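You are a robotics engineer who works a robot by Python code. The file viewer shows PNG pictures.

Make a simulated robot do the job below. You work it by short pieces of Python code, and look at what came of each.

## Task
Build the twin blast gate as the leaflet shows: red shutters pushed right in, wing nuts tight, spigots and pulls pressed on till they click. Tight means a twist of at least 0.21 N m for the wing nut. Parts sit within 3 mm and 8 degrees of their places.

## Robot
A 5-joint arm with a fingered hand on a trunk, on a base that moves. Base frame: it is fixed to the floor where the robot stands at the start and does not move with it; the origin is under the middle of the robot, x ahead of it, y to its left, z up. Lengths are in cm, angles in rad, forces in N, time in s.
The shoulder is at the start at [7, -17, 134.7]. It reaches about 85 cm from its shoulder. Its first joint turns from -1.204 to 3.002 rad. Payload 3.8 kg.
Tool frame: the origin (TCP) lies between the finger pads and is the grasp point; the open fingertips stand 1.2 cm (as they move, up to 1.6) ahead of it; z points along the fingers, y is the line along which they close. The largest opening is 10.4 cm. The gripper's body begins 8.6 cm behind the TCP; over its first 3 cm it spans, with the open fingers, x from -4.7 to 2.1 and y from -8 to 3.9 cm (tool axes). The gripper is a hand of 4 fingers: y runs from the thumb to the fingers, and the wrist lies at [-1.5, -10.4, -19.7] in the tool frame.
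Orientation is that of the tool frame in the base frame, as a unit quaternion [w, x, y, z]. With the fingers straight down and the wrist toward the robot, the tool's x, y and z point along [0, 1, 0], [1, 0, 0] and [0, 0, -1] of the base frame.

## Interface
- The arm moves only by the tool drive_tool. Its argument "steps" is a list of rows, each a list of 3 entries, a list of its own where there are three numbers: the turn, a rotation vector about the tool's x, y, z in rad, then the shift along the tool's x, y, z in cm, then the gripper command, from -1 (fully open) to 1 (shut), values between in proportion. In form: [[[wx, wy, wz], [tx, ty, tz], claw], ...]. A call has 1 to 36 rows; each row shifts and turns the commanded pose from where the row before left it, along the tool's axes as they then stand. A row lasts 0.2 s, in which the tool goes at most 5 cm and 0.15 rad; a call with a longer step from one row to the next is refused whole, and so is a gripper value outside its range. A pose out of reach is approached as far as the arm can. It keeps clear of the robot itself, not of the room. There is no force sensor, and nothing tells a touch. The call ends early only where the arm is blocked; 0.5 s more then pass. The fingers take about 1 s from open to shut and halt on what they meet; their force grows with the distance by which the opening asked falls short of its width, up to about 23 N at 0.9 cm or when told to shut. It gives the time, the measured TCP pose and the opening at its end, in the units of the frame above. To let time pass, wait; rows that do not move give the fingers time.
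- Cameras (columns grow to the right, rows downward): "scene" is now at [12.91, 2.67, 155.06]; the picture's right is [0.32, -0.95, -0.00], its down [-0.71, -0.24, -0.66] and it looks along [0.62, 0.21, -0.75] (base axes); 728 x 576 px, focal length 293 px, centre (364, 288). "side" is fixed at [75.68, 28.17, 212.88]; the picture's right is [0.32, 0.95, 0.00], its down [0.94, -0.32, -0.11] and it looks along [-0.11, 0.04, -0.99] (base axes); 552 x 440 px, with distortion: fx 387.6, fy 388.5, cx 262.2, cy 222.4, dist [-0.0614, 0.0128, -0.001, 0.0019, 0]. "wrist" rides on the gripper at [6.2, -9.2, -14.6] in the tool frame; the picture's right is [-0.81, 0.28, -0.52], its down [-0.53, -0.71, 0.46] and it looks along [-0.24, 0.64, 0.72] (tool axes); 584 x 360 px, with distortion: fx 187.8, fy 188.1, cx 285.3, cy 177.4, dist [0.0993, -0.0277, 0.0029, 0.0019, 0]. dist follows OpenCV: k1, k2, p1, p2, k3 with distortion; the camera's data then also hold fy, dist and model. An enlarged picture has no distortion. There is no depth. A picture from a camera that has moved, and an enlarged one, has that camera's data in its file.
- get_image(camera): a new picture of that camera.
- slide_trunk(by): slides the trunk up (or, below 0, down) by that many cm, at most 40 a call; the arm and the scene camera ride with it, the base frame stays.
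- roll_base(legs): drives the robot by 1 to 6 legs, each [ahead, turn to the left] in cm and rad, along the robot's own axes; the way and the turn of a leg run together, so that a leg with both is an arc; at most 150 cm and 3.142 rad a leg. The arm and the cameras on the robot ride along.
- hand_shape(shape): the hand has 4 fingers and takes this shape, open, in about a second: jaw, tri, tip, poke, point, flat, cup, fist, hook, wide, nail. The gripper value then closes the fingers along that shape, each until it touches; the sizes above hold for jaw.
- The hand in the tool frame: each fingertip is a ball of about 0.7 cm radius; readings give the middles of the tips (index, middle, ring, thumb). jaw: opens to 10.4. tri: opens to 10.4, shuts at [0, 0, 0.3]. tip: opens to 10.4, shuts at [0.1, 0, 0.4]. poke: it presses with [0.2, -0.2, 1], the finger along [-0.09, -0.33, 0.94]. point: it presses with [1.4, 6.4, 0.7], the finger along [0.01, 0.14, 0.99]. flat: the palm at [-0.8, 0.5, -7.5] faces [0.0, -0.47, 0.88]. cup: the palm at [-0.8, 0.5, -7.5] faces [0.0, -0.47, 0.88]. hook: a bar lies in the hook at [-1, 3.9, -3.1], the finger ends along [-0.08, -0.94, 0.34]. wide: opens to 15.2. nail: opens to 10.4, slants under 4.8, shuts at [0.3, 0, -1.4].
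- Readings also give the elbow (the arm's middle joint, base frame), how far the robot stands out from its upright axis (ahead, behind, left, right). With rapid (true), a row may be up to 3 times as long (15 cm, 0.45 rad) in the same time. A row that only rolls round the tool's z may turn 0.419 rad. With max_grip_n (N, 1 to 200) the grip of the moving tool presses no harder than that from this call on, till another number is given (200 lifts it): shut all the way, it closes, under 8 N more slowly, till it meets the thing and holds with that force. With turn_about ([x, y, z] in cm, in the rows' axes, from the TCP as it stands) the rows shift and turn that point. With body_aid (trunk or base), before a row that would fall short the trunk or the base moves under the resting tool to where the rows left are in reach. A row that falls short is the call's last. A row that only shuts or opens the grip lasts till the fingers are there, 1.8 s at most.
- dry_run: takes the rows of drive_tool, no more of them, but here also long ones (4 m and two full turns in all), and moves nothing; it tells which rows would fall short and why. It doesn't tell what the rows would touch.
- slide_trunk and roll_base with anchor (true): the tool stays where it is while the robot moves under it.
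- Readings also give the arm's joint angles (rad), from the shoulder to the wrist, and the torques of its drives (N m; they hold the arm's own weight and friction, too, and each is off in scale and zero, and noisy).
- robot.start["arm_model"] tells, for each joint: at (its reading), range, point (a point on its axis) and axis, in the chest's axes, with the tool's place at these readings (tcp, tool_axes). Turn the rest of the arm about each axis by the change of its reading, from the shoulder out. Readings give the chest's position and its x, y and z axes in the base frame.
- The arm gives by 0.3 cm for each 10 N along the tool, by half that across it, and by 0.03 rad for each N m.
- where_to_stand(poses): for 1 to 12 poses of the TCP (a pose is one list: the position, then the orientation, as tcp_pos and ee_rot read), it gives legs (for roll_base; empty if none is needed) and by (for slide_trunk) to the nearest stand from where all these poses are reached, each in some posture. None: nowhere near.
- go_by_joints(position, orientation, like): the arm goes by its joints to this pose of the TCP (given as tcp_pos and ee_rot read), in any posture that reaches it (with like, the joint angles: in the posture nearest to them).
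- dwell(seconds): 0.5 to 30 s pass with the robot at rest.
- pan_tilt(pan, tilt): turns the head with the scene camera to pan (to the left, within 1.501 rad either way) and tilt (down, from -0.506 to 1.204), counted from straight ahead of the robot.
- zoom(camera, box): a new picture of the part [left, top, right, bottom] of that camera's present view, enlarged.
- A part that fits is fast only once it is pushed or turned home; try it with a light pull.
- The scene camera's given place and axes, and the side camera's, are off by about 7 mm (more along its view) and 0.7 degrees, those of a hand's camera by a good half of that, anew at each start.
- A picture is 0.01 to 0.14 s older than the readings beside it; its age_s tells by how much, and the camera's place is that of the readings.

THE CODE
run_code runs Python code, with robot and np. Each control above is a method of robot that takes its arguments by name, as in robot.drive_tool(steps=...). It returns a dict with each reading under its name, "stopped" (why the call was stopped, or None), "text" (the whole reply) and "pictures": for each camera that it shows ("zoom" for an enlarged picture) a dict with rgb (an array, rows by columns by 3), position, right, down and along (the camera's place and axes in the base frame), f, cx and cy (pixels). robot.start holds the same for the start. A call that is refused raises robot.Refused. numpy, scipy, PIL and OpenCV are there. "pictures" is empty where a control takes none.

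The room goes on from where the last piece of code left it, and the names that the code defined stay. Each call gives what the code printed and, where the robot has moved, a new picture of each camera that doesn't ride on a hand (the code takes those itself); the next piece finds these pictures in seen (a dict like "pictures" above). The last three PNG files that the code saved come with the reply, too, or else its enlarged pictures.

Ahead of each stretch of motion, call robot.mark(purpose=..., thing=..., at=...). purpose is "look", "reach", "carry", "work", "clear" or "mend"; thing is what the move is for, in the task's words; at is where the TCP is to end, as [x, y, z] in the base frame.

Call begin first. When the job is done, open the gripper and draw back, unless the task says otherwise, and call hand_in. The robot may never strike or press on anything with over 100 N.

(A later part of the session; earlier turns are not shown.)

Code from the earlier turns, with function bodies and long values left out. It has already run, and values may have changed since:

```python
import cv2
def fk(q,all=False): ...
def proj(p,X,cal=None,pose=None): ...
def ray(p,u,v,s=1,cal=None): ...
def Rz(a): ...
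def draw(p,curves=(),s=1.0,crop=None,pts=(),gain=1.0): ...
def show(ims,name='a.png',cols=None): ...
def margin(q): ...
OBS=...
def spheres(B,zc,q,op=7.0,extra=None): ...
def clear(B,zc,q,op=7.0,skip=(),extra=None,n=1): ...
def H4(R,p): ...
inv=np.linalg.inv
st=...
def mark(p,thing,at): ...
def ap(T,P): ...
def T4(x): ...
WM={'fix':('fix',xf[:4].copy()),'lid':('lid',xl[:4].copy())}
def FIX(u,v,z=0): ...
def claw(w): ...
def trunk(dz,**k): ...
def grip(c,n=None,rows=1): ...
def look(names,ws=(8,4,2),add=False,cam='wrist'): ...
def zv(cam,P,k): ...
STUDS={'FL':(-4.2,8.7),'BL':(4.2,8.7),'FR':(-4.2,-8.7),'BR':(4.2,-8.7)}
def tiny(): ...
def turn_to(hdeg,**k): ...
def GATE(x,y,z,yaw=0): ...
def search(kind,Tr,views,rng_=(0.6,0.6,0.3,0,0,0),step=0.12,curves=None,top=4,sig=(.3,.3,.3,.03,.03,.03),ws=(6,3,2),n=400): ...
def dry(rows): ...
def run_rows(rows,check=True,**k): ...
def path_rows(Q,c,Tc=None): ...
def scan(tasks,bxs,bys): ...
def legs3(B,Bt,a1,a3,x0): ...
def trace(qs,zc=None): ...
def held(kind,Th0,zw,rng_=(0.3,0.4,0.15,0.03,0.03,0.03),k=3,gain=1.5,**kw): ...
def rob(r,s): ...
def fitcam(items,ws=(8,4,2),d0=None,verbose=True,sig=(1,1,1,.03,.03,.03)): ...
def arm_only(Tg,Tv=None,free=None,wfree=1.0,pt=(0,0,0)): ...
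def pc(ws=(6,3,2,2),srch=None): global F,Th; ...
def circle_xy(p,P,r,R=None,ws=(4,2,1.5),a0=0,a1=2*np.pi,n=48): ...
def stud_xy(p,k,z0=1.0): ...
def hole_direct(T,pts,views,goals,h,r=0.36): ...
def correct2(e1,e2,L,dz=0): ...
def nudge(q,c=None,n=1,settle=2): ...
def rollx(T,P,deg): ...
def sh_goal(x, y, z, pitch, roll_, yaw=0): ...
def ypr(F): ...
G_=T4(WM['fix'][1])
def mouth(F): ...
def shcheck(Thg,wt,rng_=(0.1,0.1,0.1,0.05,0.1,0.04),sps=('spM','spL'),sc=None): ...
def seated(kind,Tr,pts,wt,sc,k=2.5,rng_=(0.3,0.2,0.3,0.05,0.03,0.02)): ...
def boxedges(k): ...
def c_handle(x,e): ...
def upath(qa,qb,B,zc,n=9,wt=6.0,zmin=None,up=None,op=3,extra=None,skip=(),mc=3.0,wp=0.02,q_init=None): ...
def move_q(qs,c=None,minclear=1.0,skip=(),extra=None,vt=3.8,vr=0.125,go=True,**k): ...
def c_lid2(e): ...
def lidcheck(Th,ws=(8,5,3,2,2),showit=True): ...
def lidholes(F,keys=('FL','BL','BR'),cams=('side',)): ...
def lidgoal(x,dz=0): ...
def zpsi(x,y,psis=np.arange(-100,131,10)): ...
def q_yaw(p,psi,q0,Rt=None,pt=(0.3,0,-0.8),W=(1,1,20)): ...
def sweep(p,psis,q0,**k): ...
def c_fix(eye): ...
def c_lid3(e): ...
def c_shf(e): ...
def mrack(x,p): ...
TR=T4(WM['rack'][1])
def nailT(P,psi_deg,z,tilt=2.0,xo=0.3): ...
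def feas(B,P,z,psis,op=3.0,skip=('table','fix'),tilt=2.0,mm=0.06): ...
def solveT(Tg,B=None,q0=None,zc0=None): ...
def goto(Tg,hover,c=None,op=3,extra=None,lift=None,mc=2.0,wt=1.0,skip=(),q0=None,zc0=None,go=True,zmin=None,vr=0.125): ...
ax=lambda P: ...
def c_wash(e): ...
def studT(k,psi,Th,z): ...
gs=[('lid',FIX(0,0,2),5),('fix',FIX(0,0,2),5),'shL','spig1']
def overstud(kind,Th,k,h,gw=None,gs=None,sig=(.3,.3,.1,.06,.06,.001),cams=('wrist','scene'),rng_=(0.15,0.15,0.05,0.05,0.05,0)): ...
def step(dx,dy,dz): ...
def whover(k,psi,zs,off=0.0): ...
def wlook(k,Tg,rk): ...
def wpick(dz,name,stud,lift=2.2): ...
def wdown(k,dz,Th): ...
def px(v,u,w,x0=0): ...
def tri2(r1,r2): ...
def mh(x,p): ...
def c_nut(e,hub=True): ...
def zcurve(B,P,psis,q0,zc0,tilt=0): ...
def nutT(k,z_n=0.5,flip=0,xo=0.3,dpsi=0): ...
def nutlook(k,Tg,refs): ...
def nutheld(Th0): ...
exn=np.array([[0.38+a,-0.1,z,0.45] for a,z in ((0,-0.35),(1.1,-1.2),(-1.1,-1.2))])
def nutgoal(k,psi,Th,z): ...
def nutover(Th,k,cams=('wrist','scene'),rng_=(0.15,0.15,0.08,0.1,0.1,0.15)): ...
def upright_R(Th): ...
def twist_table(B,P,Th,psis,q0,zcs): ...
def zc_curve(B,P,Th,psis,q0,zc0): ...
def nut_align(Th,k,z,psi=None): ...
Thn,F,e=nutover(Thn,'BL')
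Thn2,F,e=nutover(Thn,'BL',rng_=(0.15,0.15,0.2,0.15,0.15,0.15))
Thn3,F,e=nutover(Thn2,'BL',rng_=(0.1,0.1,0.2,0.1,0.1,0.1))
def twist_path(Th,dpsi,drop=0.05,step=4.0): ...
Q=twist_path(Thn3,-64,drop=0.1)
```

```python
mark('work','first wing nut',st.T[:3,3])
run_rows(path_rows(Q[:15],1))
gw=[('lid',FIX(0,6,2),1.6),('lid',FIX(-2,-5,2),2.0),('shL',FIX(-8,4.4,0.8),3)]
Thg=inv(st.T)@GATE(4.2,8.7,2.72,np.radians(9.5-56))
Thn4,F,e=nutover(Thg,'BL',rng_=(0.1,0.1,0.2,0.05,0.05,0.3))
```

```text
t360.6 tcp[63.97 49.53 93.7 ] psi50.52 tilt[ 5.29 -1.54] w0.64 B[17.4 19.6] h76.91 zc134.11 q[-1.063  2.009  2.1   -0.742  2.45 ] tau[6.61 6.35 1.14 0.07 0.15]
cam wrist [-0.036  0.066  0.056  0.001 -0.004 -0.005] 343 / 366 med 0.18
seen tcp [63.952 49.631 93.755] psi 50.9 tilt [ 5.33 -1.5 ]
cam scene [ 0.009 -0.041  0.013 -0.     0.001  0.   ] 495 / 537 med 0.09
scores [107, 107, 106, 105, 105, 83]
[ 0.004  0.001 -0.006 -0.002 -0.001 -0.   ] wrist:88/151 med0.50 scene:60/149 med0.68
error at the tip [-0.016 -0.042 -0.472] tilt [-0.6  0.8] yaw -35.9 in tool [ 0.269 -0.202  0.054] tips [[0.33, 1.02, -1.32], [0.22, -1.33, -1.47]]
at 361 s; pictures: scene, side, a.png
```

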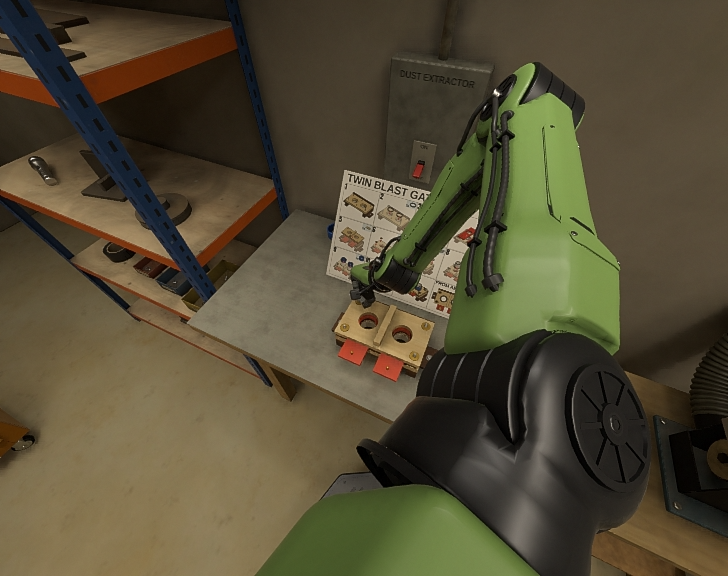

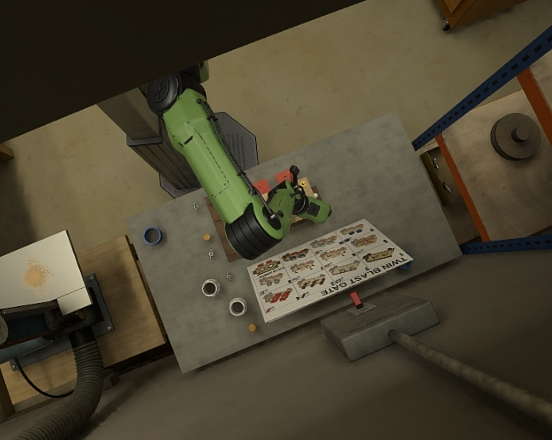

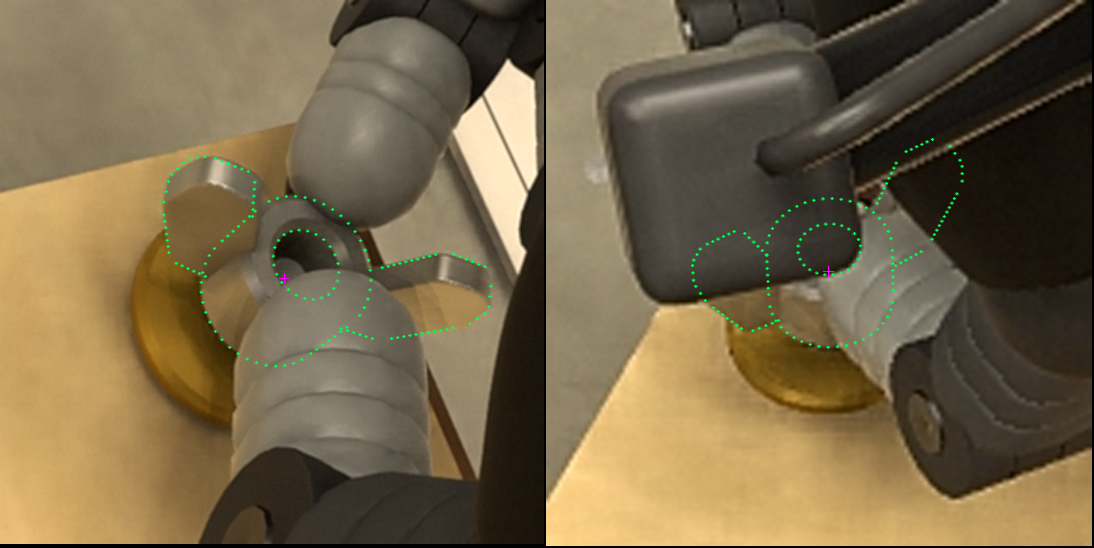

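```python
mark('clear','first wing nut',st.T[:3,3]+[0,0,7])
grip(claw(2.3),rows=2)
trunk(7)
ims=[]
for k,P,a in (('nut1',[50.2,14.0,85.93],0),('nut2',[66.5,14.0,85.93],0),('nut3',[75.3,17.25,85.93],0)):
    v=zv('side',np.array(P)+[0,0,1],6); T,C=search('nut',T4([*P,a]),[v],(0.5,0.5,0,0,0,0.5),sig=(1,1,.001,.001,.001,.3),top=6,n=1000)
    WM[k]=('nut',np.r_[T[:3,3],np.arctan2(T[1,0],T[0,0])]); print(k,T[:3,3],np.degrees(WM[k][1][3])); ims.append(draw(v,C[0],gain=1.4,crop=(T[:3,3]+[0,0,1],40),s=4))
    OBS[k]=(np.r_[T[:2,3],86.86],np.array([1.6,.68,.9]),Rz(WM[k][1][3]))
def onstud(k,yaw,z,cams=('wrist','scene'),dyaw=0.4,dz=0.3,name='b.png'):
    Tr=GATE(*STUDS[k],z,np.radians(yaw)); vs=[zv(c,ap(Tr,[0,0,0.8]),6) for c in cams]
    T,C=search('nut',Tr,vs,(0.03,0.03,dz,0,0,dyaw),sig=(.03,.03,.3,.01,.01,.5),top=6,n=600); F=inv(G_)@T; ya=np.degrees(np.arctan2(F[1,0],F[0,0]))
    print(k,'nut z',F[2,3].round(3),'gap',(F[2,3]-2.34).round(3),'yaw',ya.round(1),'off',(F[:2,3]-STUDS[k]).round(2))
    show([draw(v,c,gain=1.5,crop=(ap(Tr,[0,0,0.6]),120 if v['cam']=='wrist' else 50),s=2 if v['cam']=='wrist' else 4.8) for v,c in zip(vs,C)],name); return F[2,3],ya
look(gw); look(gs,cam='scene'); NUT={}; NUT['BL']=onstud('BL',-36,2.8); show(ims)
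```

```text
t362.0 tcp[63.84 49.54 93.66] psi50.52 tilt[ 5.43 -1.47] w2.5 B[17.37 19.6 ] h76.92 zc134.11 q[-1.065  2.011  2.1   -0.742  2.454] tau[ 6.15  7.42  0.35 -0.29  0.06]
tips [[0.15, 2.05, -1.26], [-0.95, -0.48, -4.72], [-2.5, -0.68, -5.6], [0.23, -2.07, -1.43]]
t363.4 tcp[ 63.97  49.63 100.59] psi50.52 tilt[ 5.29 -1.54] w2.5 B[17.41 19.54] h76.92 zc141.2 q[-1.066  2.012  2.096 -0.738  2.456] tau[ 7.48  6.61 -0.14 -0.26  0.07]
scores [54, 54, 54, 54, 53, 53]
[-0.009 -0.002 -0.    -0.     0.     0.002] side:65/131 med0.86
nut1 [50.335 14.206 85.93 ] 7.808678566876976
scores [49, 48, 48, 47, 47, 45]
[ 0.009 -0.002  0.    -0.    -0.001 -0.002] side:66/131 med0.78
nut2 [66.857 14.204 85.93 ] -7.53834729844018
scores [53, 51, 51, 50, 50, 50]
[ 0.007  0.01   0.    -0.    -0.     0.014] side:72/131 med0.78
nut3 [75.492 17.617 85.93 ] 21.468617053767407
cam wrist [-0.136 -0.09   0.012 -0.    -0.002  0.002] 390 / 400 med 0.17
seen tcp [ 63.893  49.606 100.682] psi 50.5 tilt [ 5.35 -1.6 ]
cam scene [-0.048 -0.04  -0.017  0.     0.001  0.   ] 522 / 569 med 0.11
scores [175, 175, 174, 174, 174, 174]
[-0.001 -0.002  0.004  0.    -0.001  0.   ] wrist:101/146 med0.45 scene:116/149 med0.34
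BL nut z 2.835 gap 0.495 yaw -36.4 off [-0.02 -0.03]
at 363 s; pictures: scene, side, b.png, a.png
```

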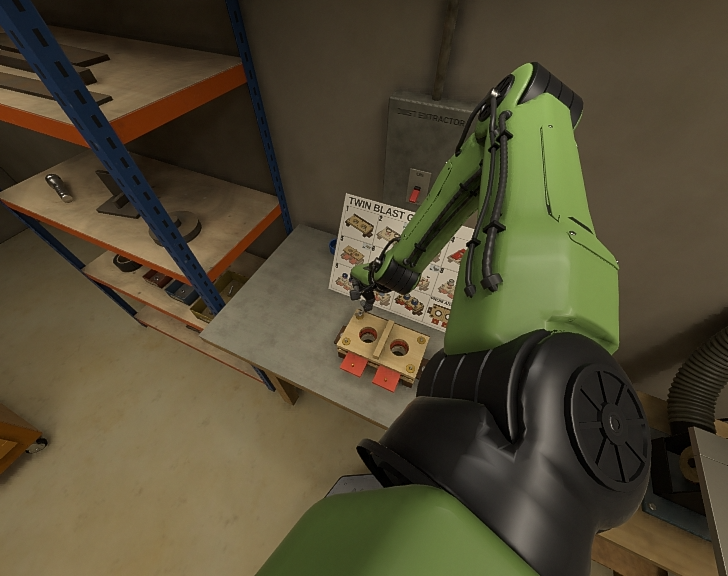

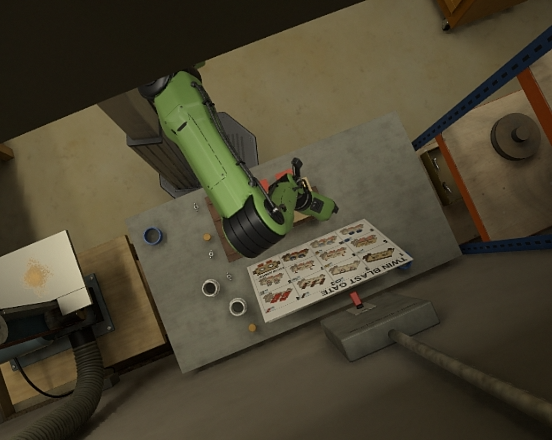

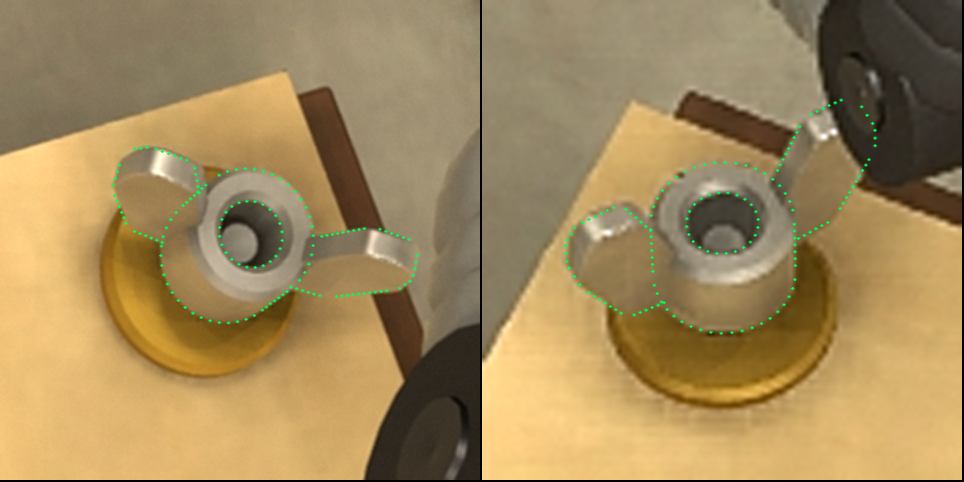

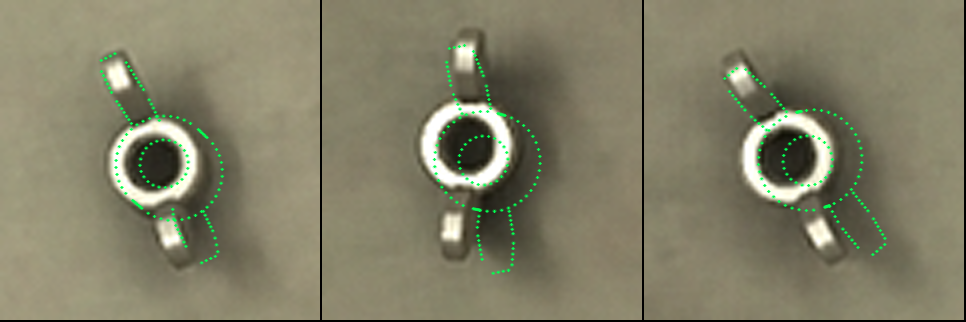

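```python
def nut_blob(k,zb=85.95,P=None):
    P=WM[k][1][:3] if P is None else P; v=zv('side',P+[0,0,1],6); c=proj(v,P+[0,0,1])[0]; o=(c-40).astype(int); g=v['rgb'][o[1]:o[1]+80,o[0]:o[0]+80].astype(float).min(2)
    th=(g.max()+np.median(g))/2; n,lab,stt,cen=cv2.connectedComponentsWithStats((g>th).astype(np.uint8)); i=np.argsort(-stt[1:,4])+1
    m=cv2.morphologyEx((lab==i[0]).astype(np.uint8),cv2.MORPH_CLOSE,np.ones((1,1))); ys,xs=np.nonzero(m); (cx,cy),r=cv2.minEnclosingCircle(np.c_[xs,ys].astype(np.float32))
    def W(u,w,z): oo,d=ray(v,u+o[0]+0.5,w+o[1]+0.5); return oo+d*(z-oo[2])/d[2]
    H=W(cx,cy,zb+1.0); A=[W(*cen[j],zb+1.8) for j in i[1:3]]; d=A[0]-A[1]; a=(np.arctan2(d[1],d[0])+np.pi/2)%np.pi-np.pi/2
    print(k,'hub',H[:2],'wings mid',((A[0]+A[1])/2)[:2],'half',np.linalg.norm(d).round(2)/2,'yaw',np.degrees(a).round(1)); return np.r_[(H[:2]+(A[0]+A[1])[:2]/2)/2,zb-0.02,a]
for k in ('nut1','nut2','nut3'):
    WM[k]=('nut',nut_blob(k)); OBS[k]=(np.r_[WM[k][1][:2],86.86],np.array([1.6,.68,.9]),Rz(WM[k][1][3]))
OBS['nutBL']=(FIX(4.2,8.7,3.7),np.array([1.6,1.6,.95]),None)
for k in ('nut1','nut2','nut3'):
    print(k); Tn=nutT(k)
    for h in (25,35,45,52,58,64,70):
        B=np.r_[st.B[:2],np.radians(h)]
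        try: q,zc=solveT(Tn,B=B); print('  ',h,round(zc,1),q.round(2),round(float(margin(q)),2),clear(B,zc,q,2.6,('table','legR',k),n=2))
        except Exception: pass
tiny()
```

```text
nut1 hub [50.304 14.084] wings mid [50.34  14.087] half 1.175 yaw 0.5
nut2 hub [66.589 14.066] wings mid [66.55  14.063] half 1.2 yaw -21.8
nut3 hub [75.359 17.342] wings mid [75.287 17.34 ] half 1.195 yaw 9.0
nut1
   25 120.9 [-0.96  2.    2.47 -0.25  1.04] 0.04 [(0.6, 'rib1'), (2.9, 'rib2')]
   35 127.6 [-1.11  1.65  2.35 -0.25  0.81] 0.04 [(0.6, 'rib1'), (2.9, 'rib2')]
nut2
   25 116.2 [-0.75  2.16  2.15 -0.05  1.59] 0.36 [(1.6, 'rib4'), (2.7, 'spig1')]
   35 125.7 [-0.92  1.8   2.04 -0.12  1.34] 0.23 [(1.6, 'rib4'), (2.7, 'spig1')]
   45 132.6 [-0.98  1.47  1.9  -0.08  1.14] 0.17 [(1.6, 'rib4'), (2.7, 'spig1')]
   52 136.9 [-0.99  1.26  1.77 -0.02  1.03] 0.16 [(1.6, 'rib4'), (2.7, 'spig1')]
   58 140.5 [-0.98  1.1   1.63  0.06  0.95] 0.17 [(1.6, 'rib4'), (2.7, 'spig1')]
   64 144.1 [-0.95  0.95  1.47  0.15  0.89] 0.2 [(1.6, 'rib4'), (2.7, 'spig1')]
   70 147.7 [-0.9   0.81  1.28  0.26  0.84] 0.25 [(1.6, 'rib4'), (2.7, 'spig1')]
nut3
   35 113.7 [-0.78  2.17  1.66  0.64  1.3 ] 0.37 [(-1.1, 'spig1'), (2.2, 'leaf')]
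   45 124.3 [-0.96  1.89  1.56  0.55  1.11] 0.19 [(-1.1, 'spig1'), (2.2, 'leaf')]
   52 128.9 [-1.02  1.71  1.48  0.56  1.02] 0.13 [(-1.1, 'spig1'), (2.2, 'leaf')]
   58 132.0 [-1.05  1.57  1.4   0.58  0.96] 0.1 [(-1.1, 'spig1'), (2.2, 'leaf')]
   64 134.5 [-1.06  1.43  1.31  0.62  0.91] 0.09 [(-1.1, 'spig1'), (2.2, 'leaf')]
   70 136.6 [-1.07  1.29  1.21  0.67  0.86] 0.08 [(-1.1, 'spig1'), (2.2, 'leaf')]
at 363 s; pictures: t.png
```

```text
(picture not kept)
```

```python
OBS['spig1']=(np.array([77.0,10.78,88.65]),np.array([2.7,2.7,2.7]),None)
def rclear(B,zc,q,op,c,r,z1,extra=None):
    P=spheres(B,zc,q,op,extra)[:-1]; d=np.c_[np.hypot(P[:,0]-c[0],P[:,1]-c[1])-r,P[:,2]-z1]; return round(float((np.linalg.norm(np.maximum(d,0),axis=1)+np.minimum(d.max(1),0)-P[:,3]).min()),2)
for dp in (-20,-28,-35):
    Tn=nutT('nut3',dpsi=dp)
    for h in (58,64,70,75):
        B=np.r_[st.B[:2],np.radians(h)]
        try: q,zc=solveT(Tn,B=B); print(dp,h,round(zc,1),q.round(2),round(float(margin(q)),2),clear(B,zc,q,2.3,('table','legR','nut3','spig1'),n=2),'spigot',rclear(B,zc,q,2.3,(77,10.78),2.36,91.35),'flange',rclear(B,zc,q,2.3,(77,10.78),2.8,87.3))
        except Exception: pass
for dp in (-10,-20):
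    Tn=nutT('nut1',dpsi=dp)
    for h in (28,33,38,43,48):
        B=np.r_[st.B[:2],np.radians(h)]
        try: q,zc=solveT(Tn,B=B); print('nut1',dp,h,round(zc,1),q.round(2),round(float(margin(q)),2),clear(B,zc,q,2.3,('table','legR','nut1'),n=2))
        except Exception: pass
Th_=H4(np.diag([-1,1,-1.]),[0.35,-0.1,0.08])
for k,hs in (('FL',(67,70,73)),('BR',(46,50,54,58)),('FR',(44,48,52,56))):
    for h in hs:
        B=np.r_[st.B[:2],np.radians(h)]; print(k,h,end=' '); zc_curve(B,FIX(*STUDS[k],2.8),Th_,np.arange(70,-21,-10),[-0.9,2.1,1.9,0.3,1.2],126)
tiny()
```

```text
-20 58 134.4 [-0.98  1.43  1.49  0.3   1.13] 0.17 [(2.0, 'leaf'), (2.3, 'spig2')] spigot -0.1 flange -0.26
-20 64 137.4 [-0.98  1.28  1.38  0.36  1.06] 0.17 [(2.0, 'leaf'), (2.3, 'spig2')] spigot -0.1 flange -0.26
-20 70 140.2 [-0.97  1.14  1.24  0.43  1.01] 0.19 [(2.0, 'leaf'), (2.3, 'spig2')] spigot -0.1 flange -0.26
-20 75 142.3 [-0.94  1.03  1.11  0.51  0.97] 0.21 [(2.0, 'leaf'), (2.3, 'spig2')] spigot -0.1 flange -0.26
-28 58 135.2 [-0.96  1.38  1.53  0.19  1.19] 0.2 [(2.1, 'leaf'), (2.2, 'spig2')] spigot 0.27 flange 0.14
-28 64 138.6 [-0.95  1.22  1.4   0.25  1.12] 0.2 [(2.1, 'leaf'), (2.2, 'spig2')] spigot 0.27 flange 0.14
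-28 70 141.7 [-0.92  1.08  1.25  0.33  1.06] 0.23 [(2.1, 'leaf'), (2.2, 'spig2')] spigot 0.27 flange 0.14
-28 75 144.1 [-0.89  0.97  1.1   0.42  1.02] 0.26 [(2.1, 'leaf'), (2.2, 'spig2')] spigot 0.27 flange 0.14
-35 58 135.9 [-0.93  1.33  1.56  0.08  1.25] 0.22 [(2.1, 'spig2'), (2.3, 'leaf')] spigot 0.61 flange 0.58
-35 64 139.5 [-0.92  1.17  1.42  0.15  1.17] 0.24 [(2.1, 'spig2'), (2.3, 'leaf')] spigot 0.61 flange 0.58
-35 70 143.1 [-0.88  1.02  1.25  0.24  1.1 ] 0.27 [(2.1, 'spig2'), (2.3, 'leaf')] spigot 0.61 flange 0.58
-35 75 145.8 [-0.83  0.91  1.08  0.34  1.06] 0.32 [(2.1, 'spig2'), (2.3, 'leaf')] spigot 0.61 flange 0.58
nut1 -10 28 122.9 [-1.01  1.79  2.49 -0.4   1.03] 0.02 [(0.7, 'rib1'), (3.1, 'rib2')]
nut1 -10 33 126.3 [-1.08  1.6   2.42 -0.38  0.9 ] 0.08 [(0.7, 'rib1'), (3.1, 'rib2')]
nut1 -10 38 129.3 [-1.12  1.43  2.34 -0.34  0.79] 0.03 [(0.7, 'rib1'), (3.1, 'rib2')]
nut1 -20 33 125.9 [-1.06  1.49  2.48 -0.52  0.94] 0.04 [(0.9, 'rib1'), (3.5, 'rib2')]
nut1 -20 38 129.3 [-1.09  1.3   2.38 -0.47  0.81] 0.06 [(0.9, 'rib1'), (3.5, 'rib2')]
nut1 -20 43 132.6 [-1.11  1.12  2.28 -0.39  0.71] 0.04 [(0.9, 'rib1'), (3.5, 'rib2')]
nut1 -20 48 135.8 [-1.12  0.97  2.17 -0.31  0.63] 0.03 [(0.9, 'rib1'), (3.5, 'rib2')]
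FL 67 70:116.85 60:119.27 50:120.79 40:121.70 30:122.20 20:122.56 10:123.27 0:nan -10:nan -20:nan
FL 70 70:122.60 60:123.93 50:124.85 40:125.37 30:125.53 20:125.46 10:125.49 0:126.31 -10:nan -20:nan
FL 73 70:126.50 60:127.41 50:128.08 40:128.43 30:128.44 20:128.15 10:127.73 0:127.68 -10:129.09 -20:nan
BR 46 70:119.96 60:121.76 50:123.00 40:123.77 30:124.17 20:124.37 10:124.76 0:126.09 -10:nan -20:nan
BR 50 70:125.81 60:126.84 50:127.61 40:128.06 30:128.18 20:128.01 10:127.74 0:127.84 -10:129.37 -20:nan
BR 54 70:129.88 60:130.61 50:131.21 40:131.58 30:131.66 20:131.41 10:130.85 0:130.22 -10:130.15 -20:nan
BR 58 70:133.03 60:133.64 50:134.19 40:134.58 30:134.75 20:134.61 10:134.09 0:133.21 -10:132.21 -20:132.05
FR 44 70:117.39 60:119.10 50:119.85 40:nan 30:nan 20:nan 10:nan 0:nan -10:nan -20:nan
FR 48 70:124.33 60:125.00 50:125.21 40:124.95 30:nan 20:nan 10:nan 0:nan -10:nan -20:nan
FR 52 70:128.75 60:129.14 50:129.22 40:128.92 30:128.18 20:nan 10:nan 0:nan -10:nan -20:nan
FR 56 70:132.12 60:132.41 50:132.50 40:132.31 30:131.74 20:130.70 10:nan 0:nan -10:nan -20:nan
at 363 s; pictures: t.png
```

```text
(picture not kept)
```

```python
Tn=nutT('nut3',dpsi=-33); mark('reach','second wing nut',Tn[:3,3])
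turn_to(70,op=2.5)
OBS['spig1']=(np.array([77.0,10.78,88.65]),np.array([2.1,2.1,2.7]),None)
goto(Tn,3.6,c=claw(2.0),op=2.4,mc=2.5,wt=1.0,q0=[-0.9,1.04,1.25,0.27,1.09],zc0=142.5,skip=('spig1',),go=False)
q,zc=solveT(Tn,q0=[-0.9,1.04,1.25,0.27,1.09],zc0=142.5); Q=upath(st.q,q,st.B,zc+5.6,n=7,wt=1,op=2.5,mc=2.2); print([rclear(st.B,zc+5.6,q_,2.4,(77,10.78),2.36,91.35) for q_ in Q])
```

```text
base clear 4.9 legR [17.41  19.54   1.222]
t364.8 tcp[ 67.22  43.61 100.7 ] psi43.62 tilt[ 5.38 -1.69] w2.5 B[17.49 19.56] h69.95 zc141.22 q[-1.066  2.012  2.096 -0.738  2.456] tau[ 6.37  6.74  0.51 -0.31  0.06]
goal q [-0.893  1.035  1.254  0.268  1.089] zc 142.68 travel 146.3 margin 0.26
[ 69.  41. 104.] psi 47 tilt 5 (9.6, 'leaf') | [ 70.  38. 102.] psi 51 tilt 5 (7.8, 'leaf') | [70. 34. 99.] psi 56 tilt 6 (6.2, 'leaf') | [70. 31. 97.] psi 59 tilt 6 (4.9, 'leaf') | [70. 27. 94.] psi 62 tilt 5 (3.8, 'leaf') | [71. 24. 92.] psi 64 tilt 5 (2.4, 'leaf') | [73. 20. 90.] psi 64 tilt 2 (2.4, 'leaf') | [76. 17. 89.] psi 65 tilt 0 (2.5, 'nut3') | 
[ 69.  41. 106.] psi 46 tilt 5 (10.4, 'leaf') | [ 70.  38. 104.] psi 50 tilt 5 (8.3, 'leaf') | [ 71.  35. 102.] psi 54 tilt 5 (6.4, 'leaf') | [72. 32. 99.] psi 57 tilt 5 (4.8, 'leaf') | [73. 28. 97.] psi 60 tilt 4 (3.4, 'leaf') | [73. 25. 95.] psi 63 tilt 3 (2.2, 'leaf') | [74. 21. 93.] psi 64 tilt 2 (2.2, 'leaf') | [76. 17. 91.] psi 65 tilt 0 (1.4, 'spig1') | 
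[30.65, 26.81, 22.78, 18.54, 14.18, 9.79, 5.4, 1.72]
at 365 s; pictures: scene, side
```

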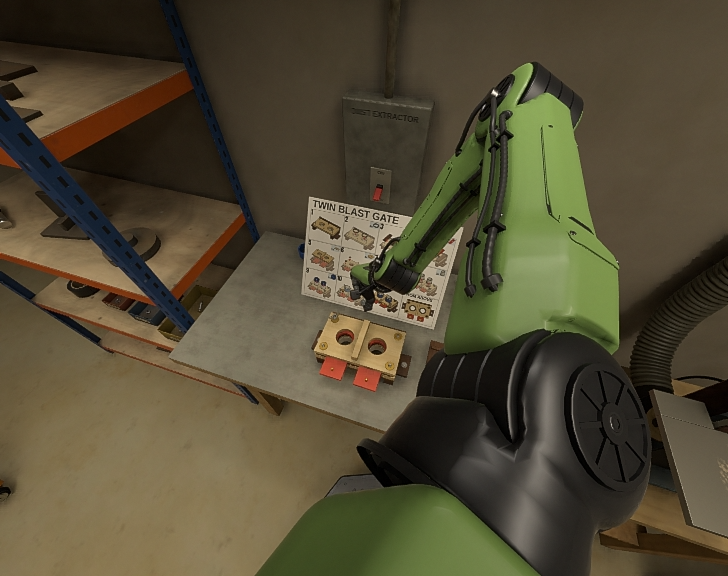

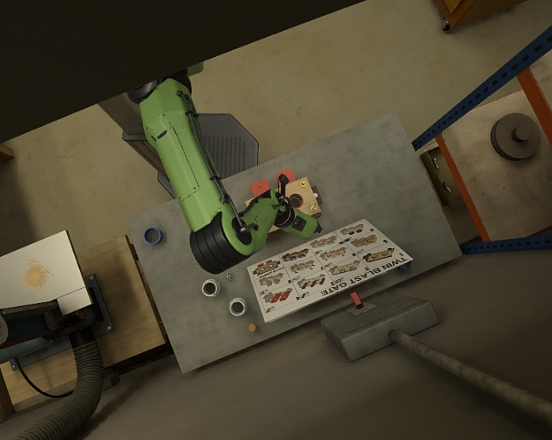

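```python
goto(Tn,5.5,c=claw(2.0),op=2.5,mc=3.0,wt=1.0,q0=q,zc0=zc,skip=('spig1',))
dd=nutlook('nut3',Tn,[('rack',ap(TR,[6,0,0]),2.2),('rack',ap(TR,[-4,0,0]),2.5),('lid',FIX(0,-6,2),3),'spig1'])
for dz in (-2,-3.5,-4.5,-5.5): print(dz,rclear(st.B,st.zc+dz,st.q,2.3,(77,10.78),2.36,91.35),rclear(st.B,st.zc+dz,st.q,2.3,(77,10.78),2.8,87.3))
```

```text
goal q [-0.893  1.035  1.254  0.268  1.089] zc 142.68 travel 148.2 margin 0.26
[ 69.  41. 106.] psi 47 tilt 5 (10.4, 'leaf') | [ 70.  38. 104.] psi 51 tilt 5 (8.4, 'leaf') | [ 71.  34. 101.] psi 54 tilt 5 (6.8, 'leaf') | [71. 31. 99.] psi 58 tilt 5 (5.4, 'leaf') | [71. 27. 96.] psi 61 tilt 5 (4.2, 'leaf') | [72. 24. 94.] psi 63 tilt 4 (3.0, 'leaf') | [73. 20. 92.] psi 64 tilt 2 (2.9, 'leaf') | [76. 17. 91.] psi 65 tilt 0 (3.0, 'leaf') | 
t366.2 tcp[ 67.25  43.64 107.59] psi43.47 tilt[ 5.42 -1.59] w2.5 B[17.45 19.71] h69.95 zc148.06 q[-1.065  2.011  2.096 -0.74   2.454] tau[ 7.06  6.79  0.34 -0.43  0.06]
rows 15 off 0.04 share 0.4 clear 2.2 leaf
t369.6 tcp[75.69 17.08 91.41] psi65.76 tilt[0.07 0.34] w2.18 B[17.41 19.65] h69.95 zc148.13 q[-0.894  1.035  1.248  0.272  1.096] tau[-2.66 12.19  0.01  0.2   0.07]
cam wrist [-0.062 -0.172  0.001 -0.001 -0.003  0.001] 410 / 488 med 0.29
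seen tcp [75.622 17.132 91.361] psi 65.75 tilt [0.22 0.29]
scores [73, 73, 73, 47]
[-0.001  0.    -0.     0.    -0.    -0.   ] wrist:102/147 med0.35
nut seen vs model [-0.02  -0.023 -0.   ] 0.7 goal-seen [-0.041  0.07  -5.471] reading z 91.41 [[0.27, 1.77, -1.37], [0.18, -1.91, -1.49]]
-2 0.73 3.18
-3.5 0.58 1.78
-4.5 0.58 0.94
-5.5 0.44 0.36
at 370 s; pictures: scene, side, a.png
```

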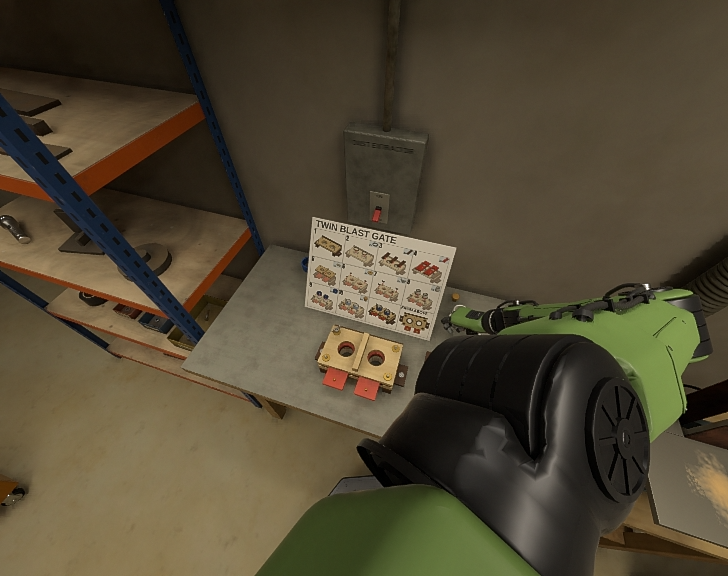

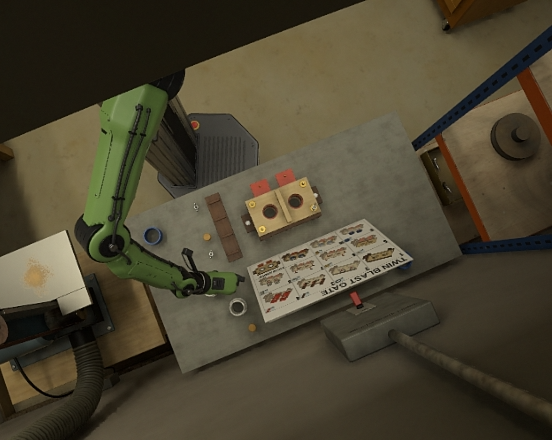

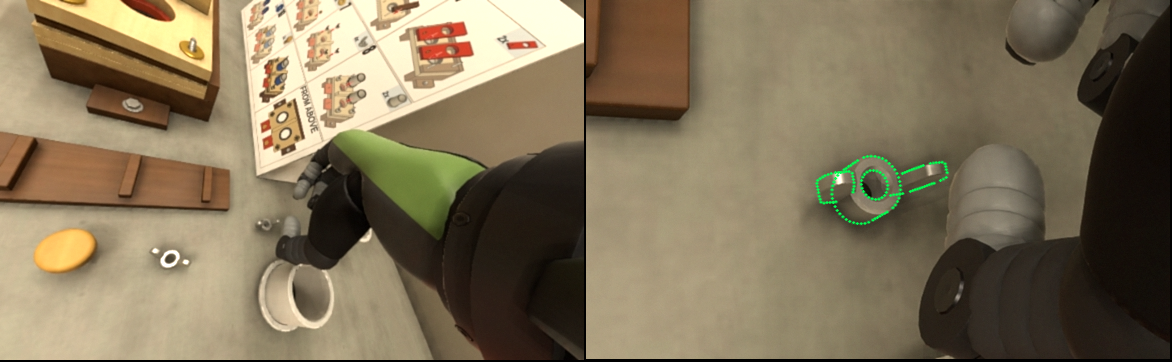

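```python
def nutpick(k,dz,name,stud,lift,yaw=0):
    trunk(dz); grip(1,6,rows=5)
    mark('carry',name,FIX(*STUDS[stud],2.8))
    trunk(lift); print(st.tips[[0,3]].tolist()); del OBS[k]
    return nutheld(H4(np.diag([-1,1,-1.])@Rz(np.radians(yaw)),[0.35,-0.1,0.05]))
Thn=nutpick('nut3',-5.47,'second wing nut','FL',5.4,yaw=30)
```

```text
t370.8 tcp[75.74 16.97 85.77] psi65.76 tilt[-0.19  0.74] w2.18 B[17.39 19.64] h69.95 zc142.78 q[-0.887  1.026  1.241  0.274  1.084] tau[-1.55 11.59 -0.29  0.21  0.01]
t373.0 tcp[75.76 16.98 85.81] psi65.76 tilt[-0.08  0.72] w0.76 B[17.38 19.64] h69.95 zc142.77 q[-0.887  1.028  1.243  0.274  1.086] tau[-2.44 11.26 -0.34  0.14  0.07]
tips [[0.4, 1.02, -1.28], [-0.89, -0.31, -5.71], [-2.52, -0.48, -6.5], [0.27, -1.29, -1.55]]
t374.3 tcp[75.56 17.07 91.21] psi65.76 tilt[0.1  0.45] w0.7 B[17.49 19.61] h69.95 zc147.97 q[-0.894  1.035  1.246  0.276  1.093] tau[-1.96 12.79  0.31  0.3   0.1 ]
[[0.4, 1.02, -1.28], [0.3, -1.3, -1.59]]
scores [43, 43, 42, 42, 40, 40, 36, 35]
[-0.135 -0.014  0.087  0.007  0.036  0.006] wrist:60/152 med0.63
in tool [ 0.382 -0.07   0.125] world tilt [14.1  5.8] vs guess [-2.9 15.6 14.7]
at 374 s; pictures: scene, side, a.png
```

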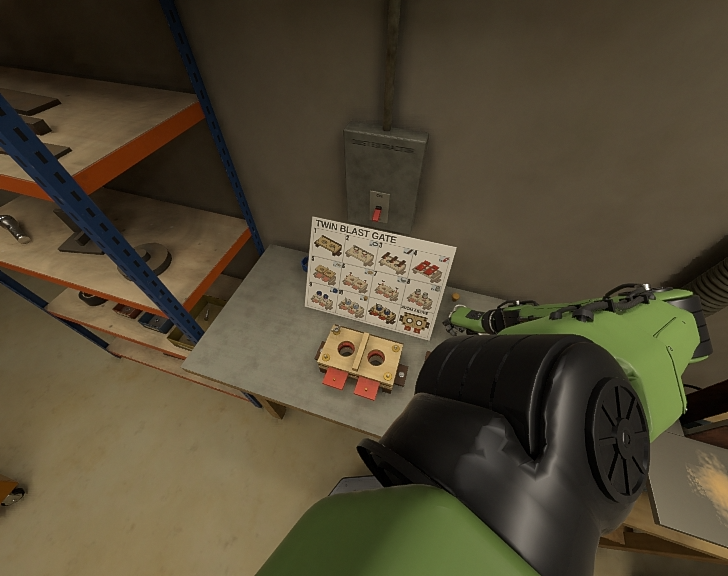

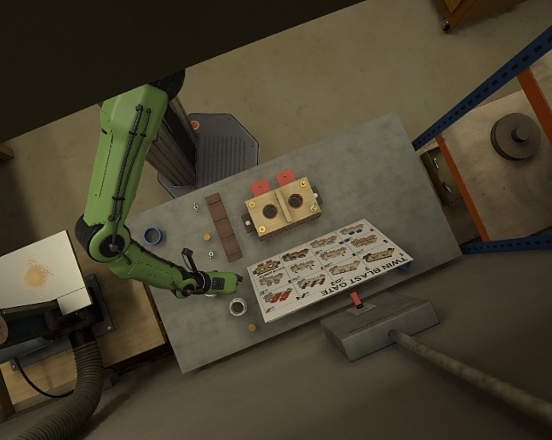

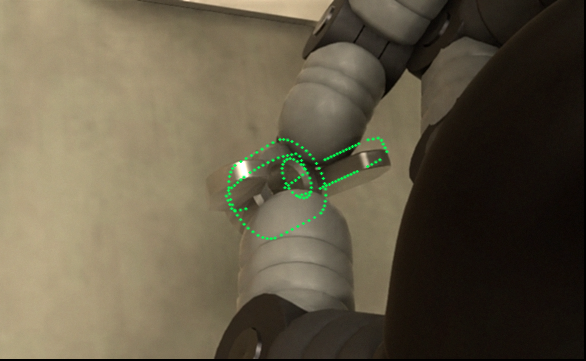

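```python
Thn=H4(np.diag([-1,1,-1.])@Rz(np.radians(33)),[0.37,-0.12,0.05])
Tg=nutgoal('FL',np.degrees(st.h)+40,Thn,3.3)
goto(Tg,0.6,op=1,extra=exn,mc=3.0,wt=1.5,q0=[-0.85,2.1,2.1,0.0,1.5],zc0=125.8)
gw=[('lid',FIX(-4,7,2),2.0),('lid',FIX(-4,-3,2),2.0),('shL',FIX(-8,4.4,0.8),2.2)]
Thn,F,e=nutover(Thn,'FL',rng_=(0.2,0.2,0.1,0.2,0.2,0.3))
```

```text
goal q [-0.777  2.137  2.206 -0.158  1.602] zc 125.8 travel 148.0 margin 0.31
[72. 23. 94.] psi 77 tilt 1 (2.9, 'leaf') | [70. 28. 97.] psi 86 tilt 1 (5.4, 'fix') | [ 68.  33. 100.] psi 94 tilt 0 (6.1, 'stud3') | [ 65.  37. 103.] psi 99 tilt 0 (8.4, 'handle') | [ 63.  41. 106.] psi 103 tilt 0 (11.0, 'handle') | [ 61.  45. 109.] psi 106 tilt 0 (13.4, 'sander') | [ 58.  47. 113.] psi 108 tilt 0 (13.4, 'sander') | [ 56.  49. 116.] psi 109 tilt 0 (13.4, 'sander') | 
rows 21 off 0.05 share 0.4 clear 2.0 leaf
t379.0 tcp[ 55.44  49.36 116.48] psi110.04 tilt[0.11 0.02] w0.67 B[17.48 19.63] h69.95 zc147.99 q[-0.778  2.138  2.208 -0.159  1.602] tau[ 7.65  8.92 -0.15  0.04  0.03]
t381.8 tcp[55.42 49.38 94.81] psi110.04 tilt[0.11 0.02] w0.62 B[17.43 19.63] h69.95 zc126.4 q[-0.778  2.138  2.206 -0.157  1.602] tau[ 7.91  9.88 -0.66  0.    0.04]
cam wrist [-0.042 -0.064 -0.051  0.     0.     0.002] 324 / 335 med 0.12
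seen tcp [55.465 49.367 94.972] psi 109.91 tilt [0.2 0.1]
cam scene [-0.021 -0.074 -0.053  0.     0.001  0.   ] 449 / 500 med 0.14
scores [153, 126, 115, 114, 110, 104]
[ 0.002 -0.     0.001 -0.    -0.003  0.   ] wrist:87/148 med0.48 scene:103/146 med0.53
error at the tip [-0.071 -0.006  0.595] tilt [-1.1 -5.4] yaw 55.1 in tool [ 0.352 -0.121  0.175] tips [[0.46, 0.83, -1.25], [0.18, -1.24, -1.43]]
at 382 s; pictures: scene, side, a.png
```

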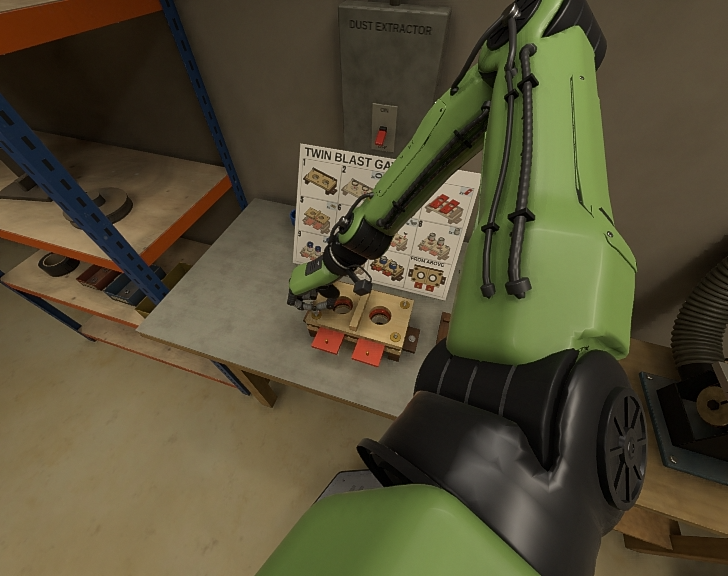

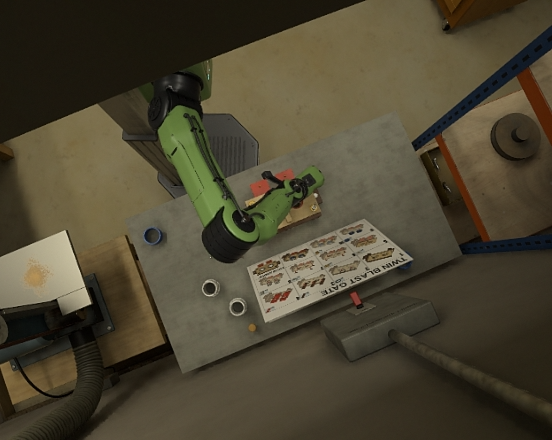

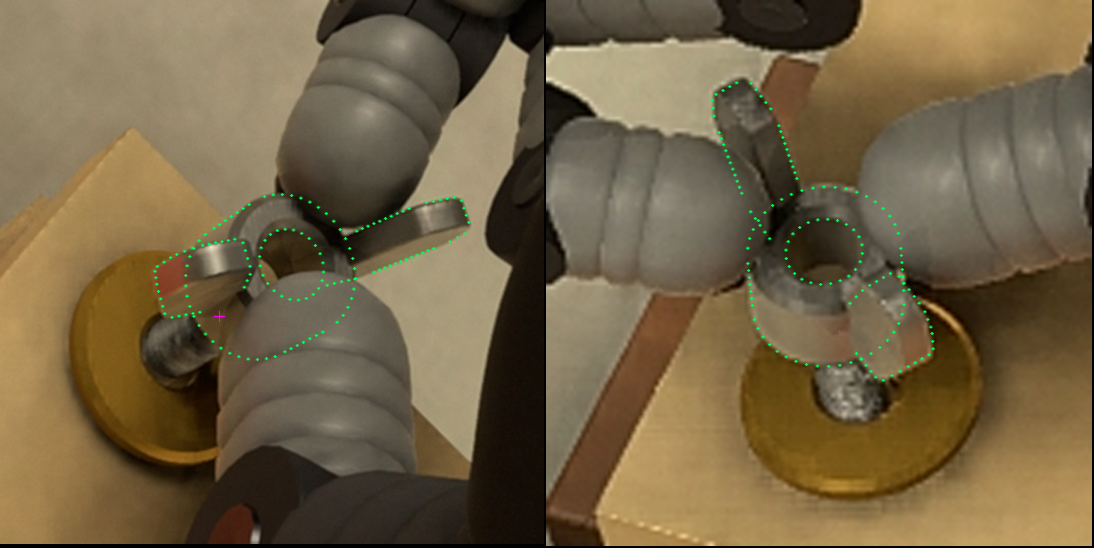

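```python
trunk(-1.14)
Thn2,F,e=nutover(Thn,'FL',rng_=(0.1,0.1,0.25,0.12,0.12,0.15))
```

```text
t382.7 tcp[55.5  49.49 93.8 ] psi109.92 tilt[-0.  0.] w0.69 B[17.41 19.56] h69.95 zc125.43 q[-0.778  2.138  2.204 -0.157  1.602] tau[5.86 7.4  0.73 0.34 0.  ]
cam wrist [-0.03  -0.077 -0.045  0.001 -0.001  0.002] 312 / 335 med 0.13
seen tcp [55.5   49.418 93.882] psi 109.85 tilt [0.05 0.2 ]
cam scene [ 0.039 -0.012  0.024  0.    -0.     0.001] 431 / 474 med 0.14
scores [153, 113, 111, 111, 99, 98]
[-0.004  0.001 -0.001  0.001  0.002 -0.   ] wrist:92/148 med0.43 scene:97/146 med0.43
error at the tip [ 0.029  0.035 -0.537] tilt [-0.5 -2. ] yaw 57.6 in tool [ 0.295 -0.146  0.216] tips [[0.4, 1.01, -1.35], [0.18, -1.24, -1.43]]
at 383 s; pictures: scene, side, a.png
```

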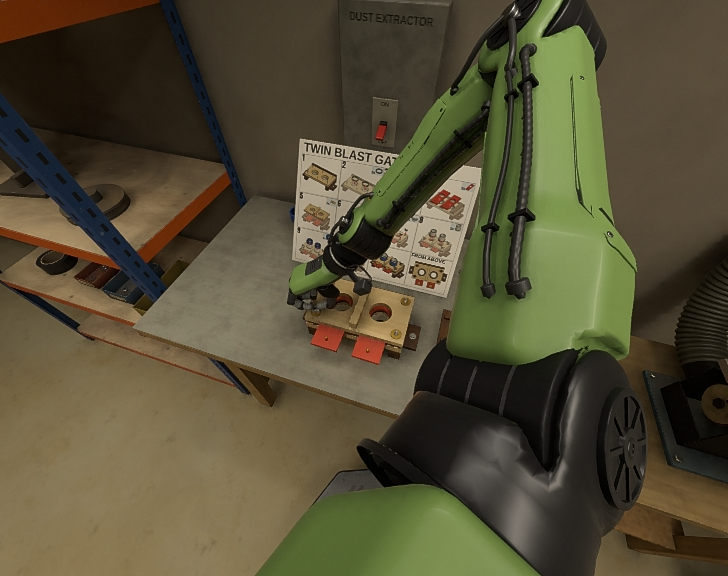

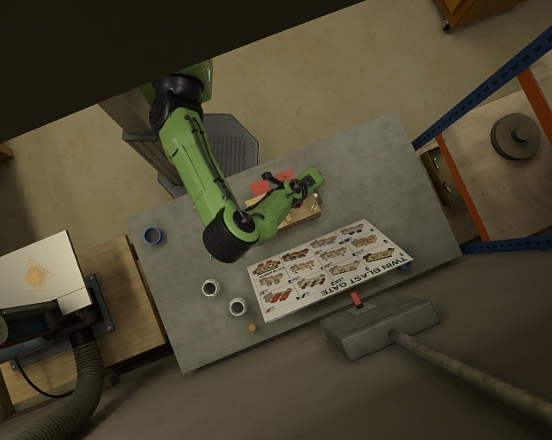

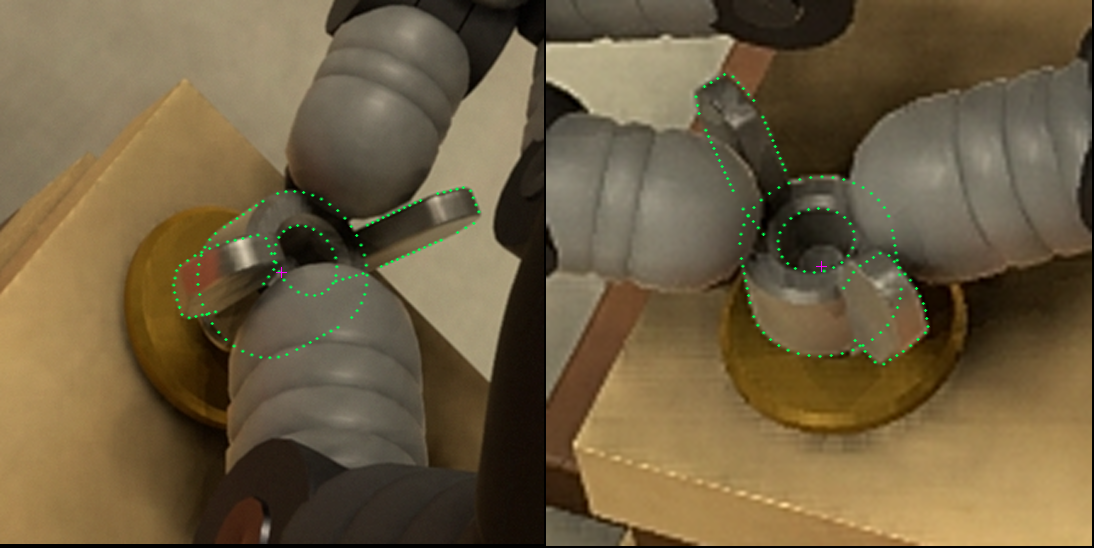

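```python
def start_nut(k,Th,name,dpsi,yaw,up):
    Q=twist_path(Th,dpsi,drop=0.0); print(min(clear(st.B,st.zc,q,1,('stud0','stud1','stud2','stud3','legR','fix')) for q in Q))
    mark('work',name,st.T[:3,3]); run_rows(path_rows(Q,1))
    mark('clear',name,st.T[:3,3]+[0,0,up]); grip(claw(2.3),rows=2); trunk(up)
    look(gw); look(gs,cam='scene'); NUT[k]=onstud(k,yaw+dpsi+5,2.8); OBS['nut'+k]=(FIX(*STUDS[k],3.7),np.array([1.6,1.6,.95]),None)
Q=twist_path(Thn2,-48,drop=0.0); tiny()
```

```text
-4:[-1.0, -0.3] -8:[-1.0, -0.5] -12:[-0.8, -0.4] -16:[-0.5, -0.3] -20:[-0.3, -0.1] -24:[-0.2, -0.1] -28:[-0.3, -0.0] -32:[-0.5, -0.0] -36:[-1.0, 0.1] -40:[-1.7, 0.4] -44:[-2.6, 1.0] -48:[-3.5, 2.0]
at 383 s; pictures: t.png
```

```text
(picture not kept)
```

```python
start_nut('FL',Thn2,'second wing nut',-48,57.6,14.5)
```

```text
-4:[-1.0, -0.3] -8:[-1.0, -0.5] -12:[-0.8, -0.4] -16:[-0.5, -0.3] -20:[-0.3, -0.1] -24:[-0.2, -0.1] -28:[-0.3, -0.0] -32:[-0.5, -0.0] -36:[-1.0, 0.1] -40:[-1.7, 0.4] -44:[-2.6, 1.0] -48:[-3.5, 2.0]
(2.304021165857451, 'nutBL')
t385.5 tcp[55.59 49.18 93.74] psi61.92 tilt[1.97 3.64] w0.64 B[17.45 19.73] h69.93 zc125.22 q[-0.935  2.405  2.457 -0.981  2.534] tau[6.69 5.9  1.56 0.24 0.09]
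t386.8 tcp[55.59 49.17 93.69] psi61.78 tilt[1.95 3.53] w2.54 B[17.47 19.77] h69.95 zc125.22 q[-0.935  2.402  2.457 -0.979  2.532] tau[ 8.44  5.96  0.68 -0.42  0.08]
tips [[0.13, 1.95, -1.28], [-0.81, -0.39, -4.79], [-2.5, -0.75, -5.67], [0.21, -2.15, -1.46]]
t389.1 tcp[ 55.67  49.03 108.15] psi61.93 tilt[2.   3.28] w2.6 B[17.52 19.59] h69.95 zc139.86 q[-0.939  2.405  2.456 -0.981  2.534] tau[ 9.15  5.94  0.71 -0.35  0.  ]
cam wrist [-0.07  -0.049  0.051  0.001  0.001  0.   ] 478 / 514 med 0.12
seen tcp [ 55.597  49.128 108.214] psi 61.84 tilt [1.91 3.47]
cam scene [-0.029 -0.012 -0.009  0.     0.     0.   ] 483 / 536 med 0.14
scores [185, 185, 185, 184, 184, 183]
[-0.001 -0.     0.003  0.001  0.    -0.   ] wrist:101/133 med0.35 scene:111/136 med0.32
FL nut z 3.001 gap 0.661 yaw 10.2 off [-0.06 -0.06]
at 389 s; pictures: scene, side, b.png
```

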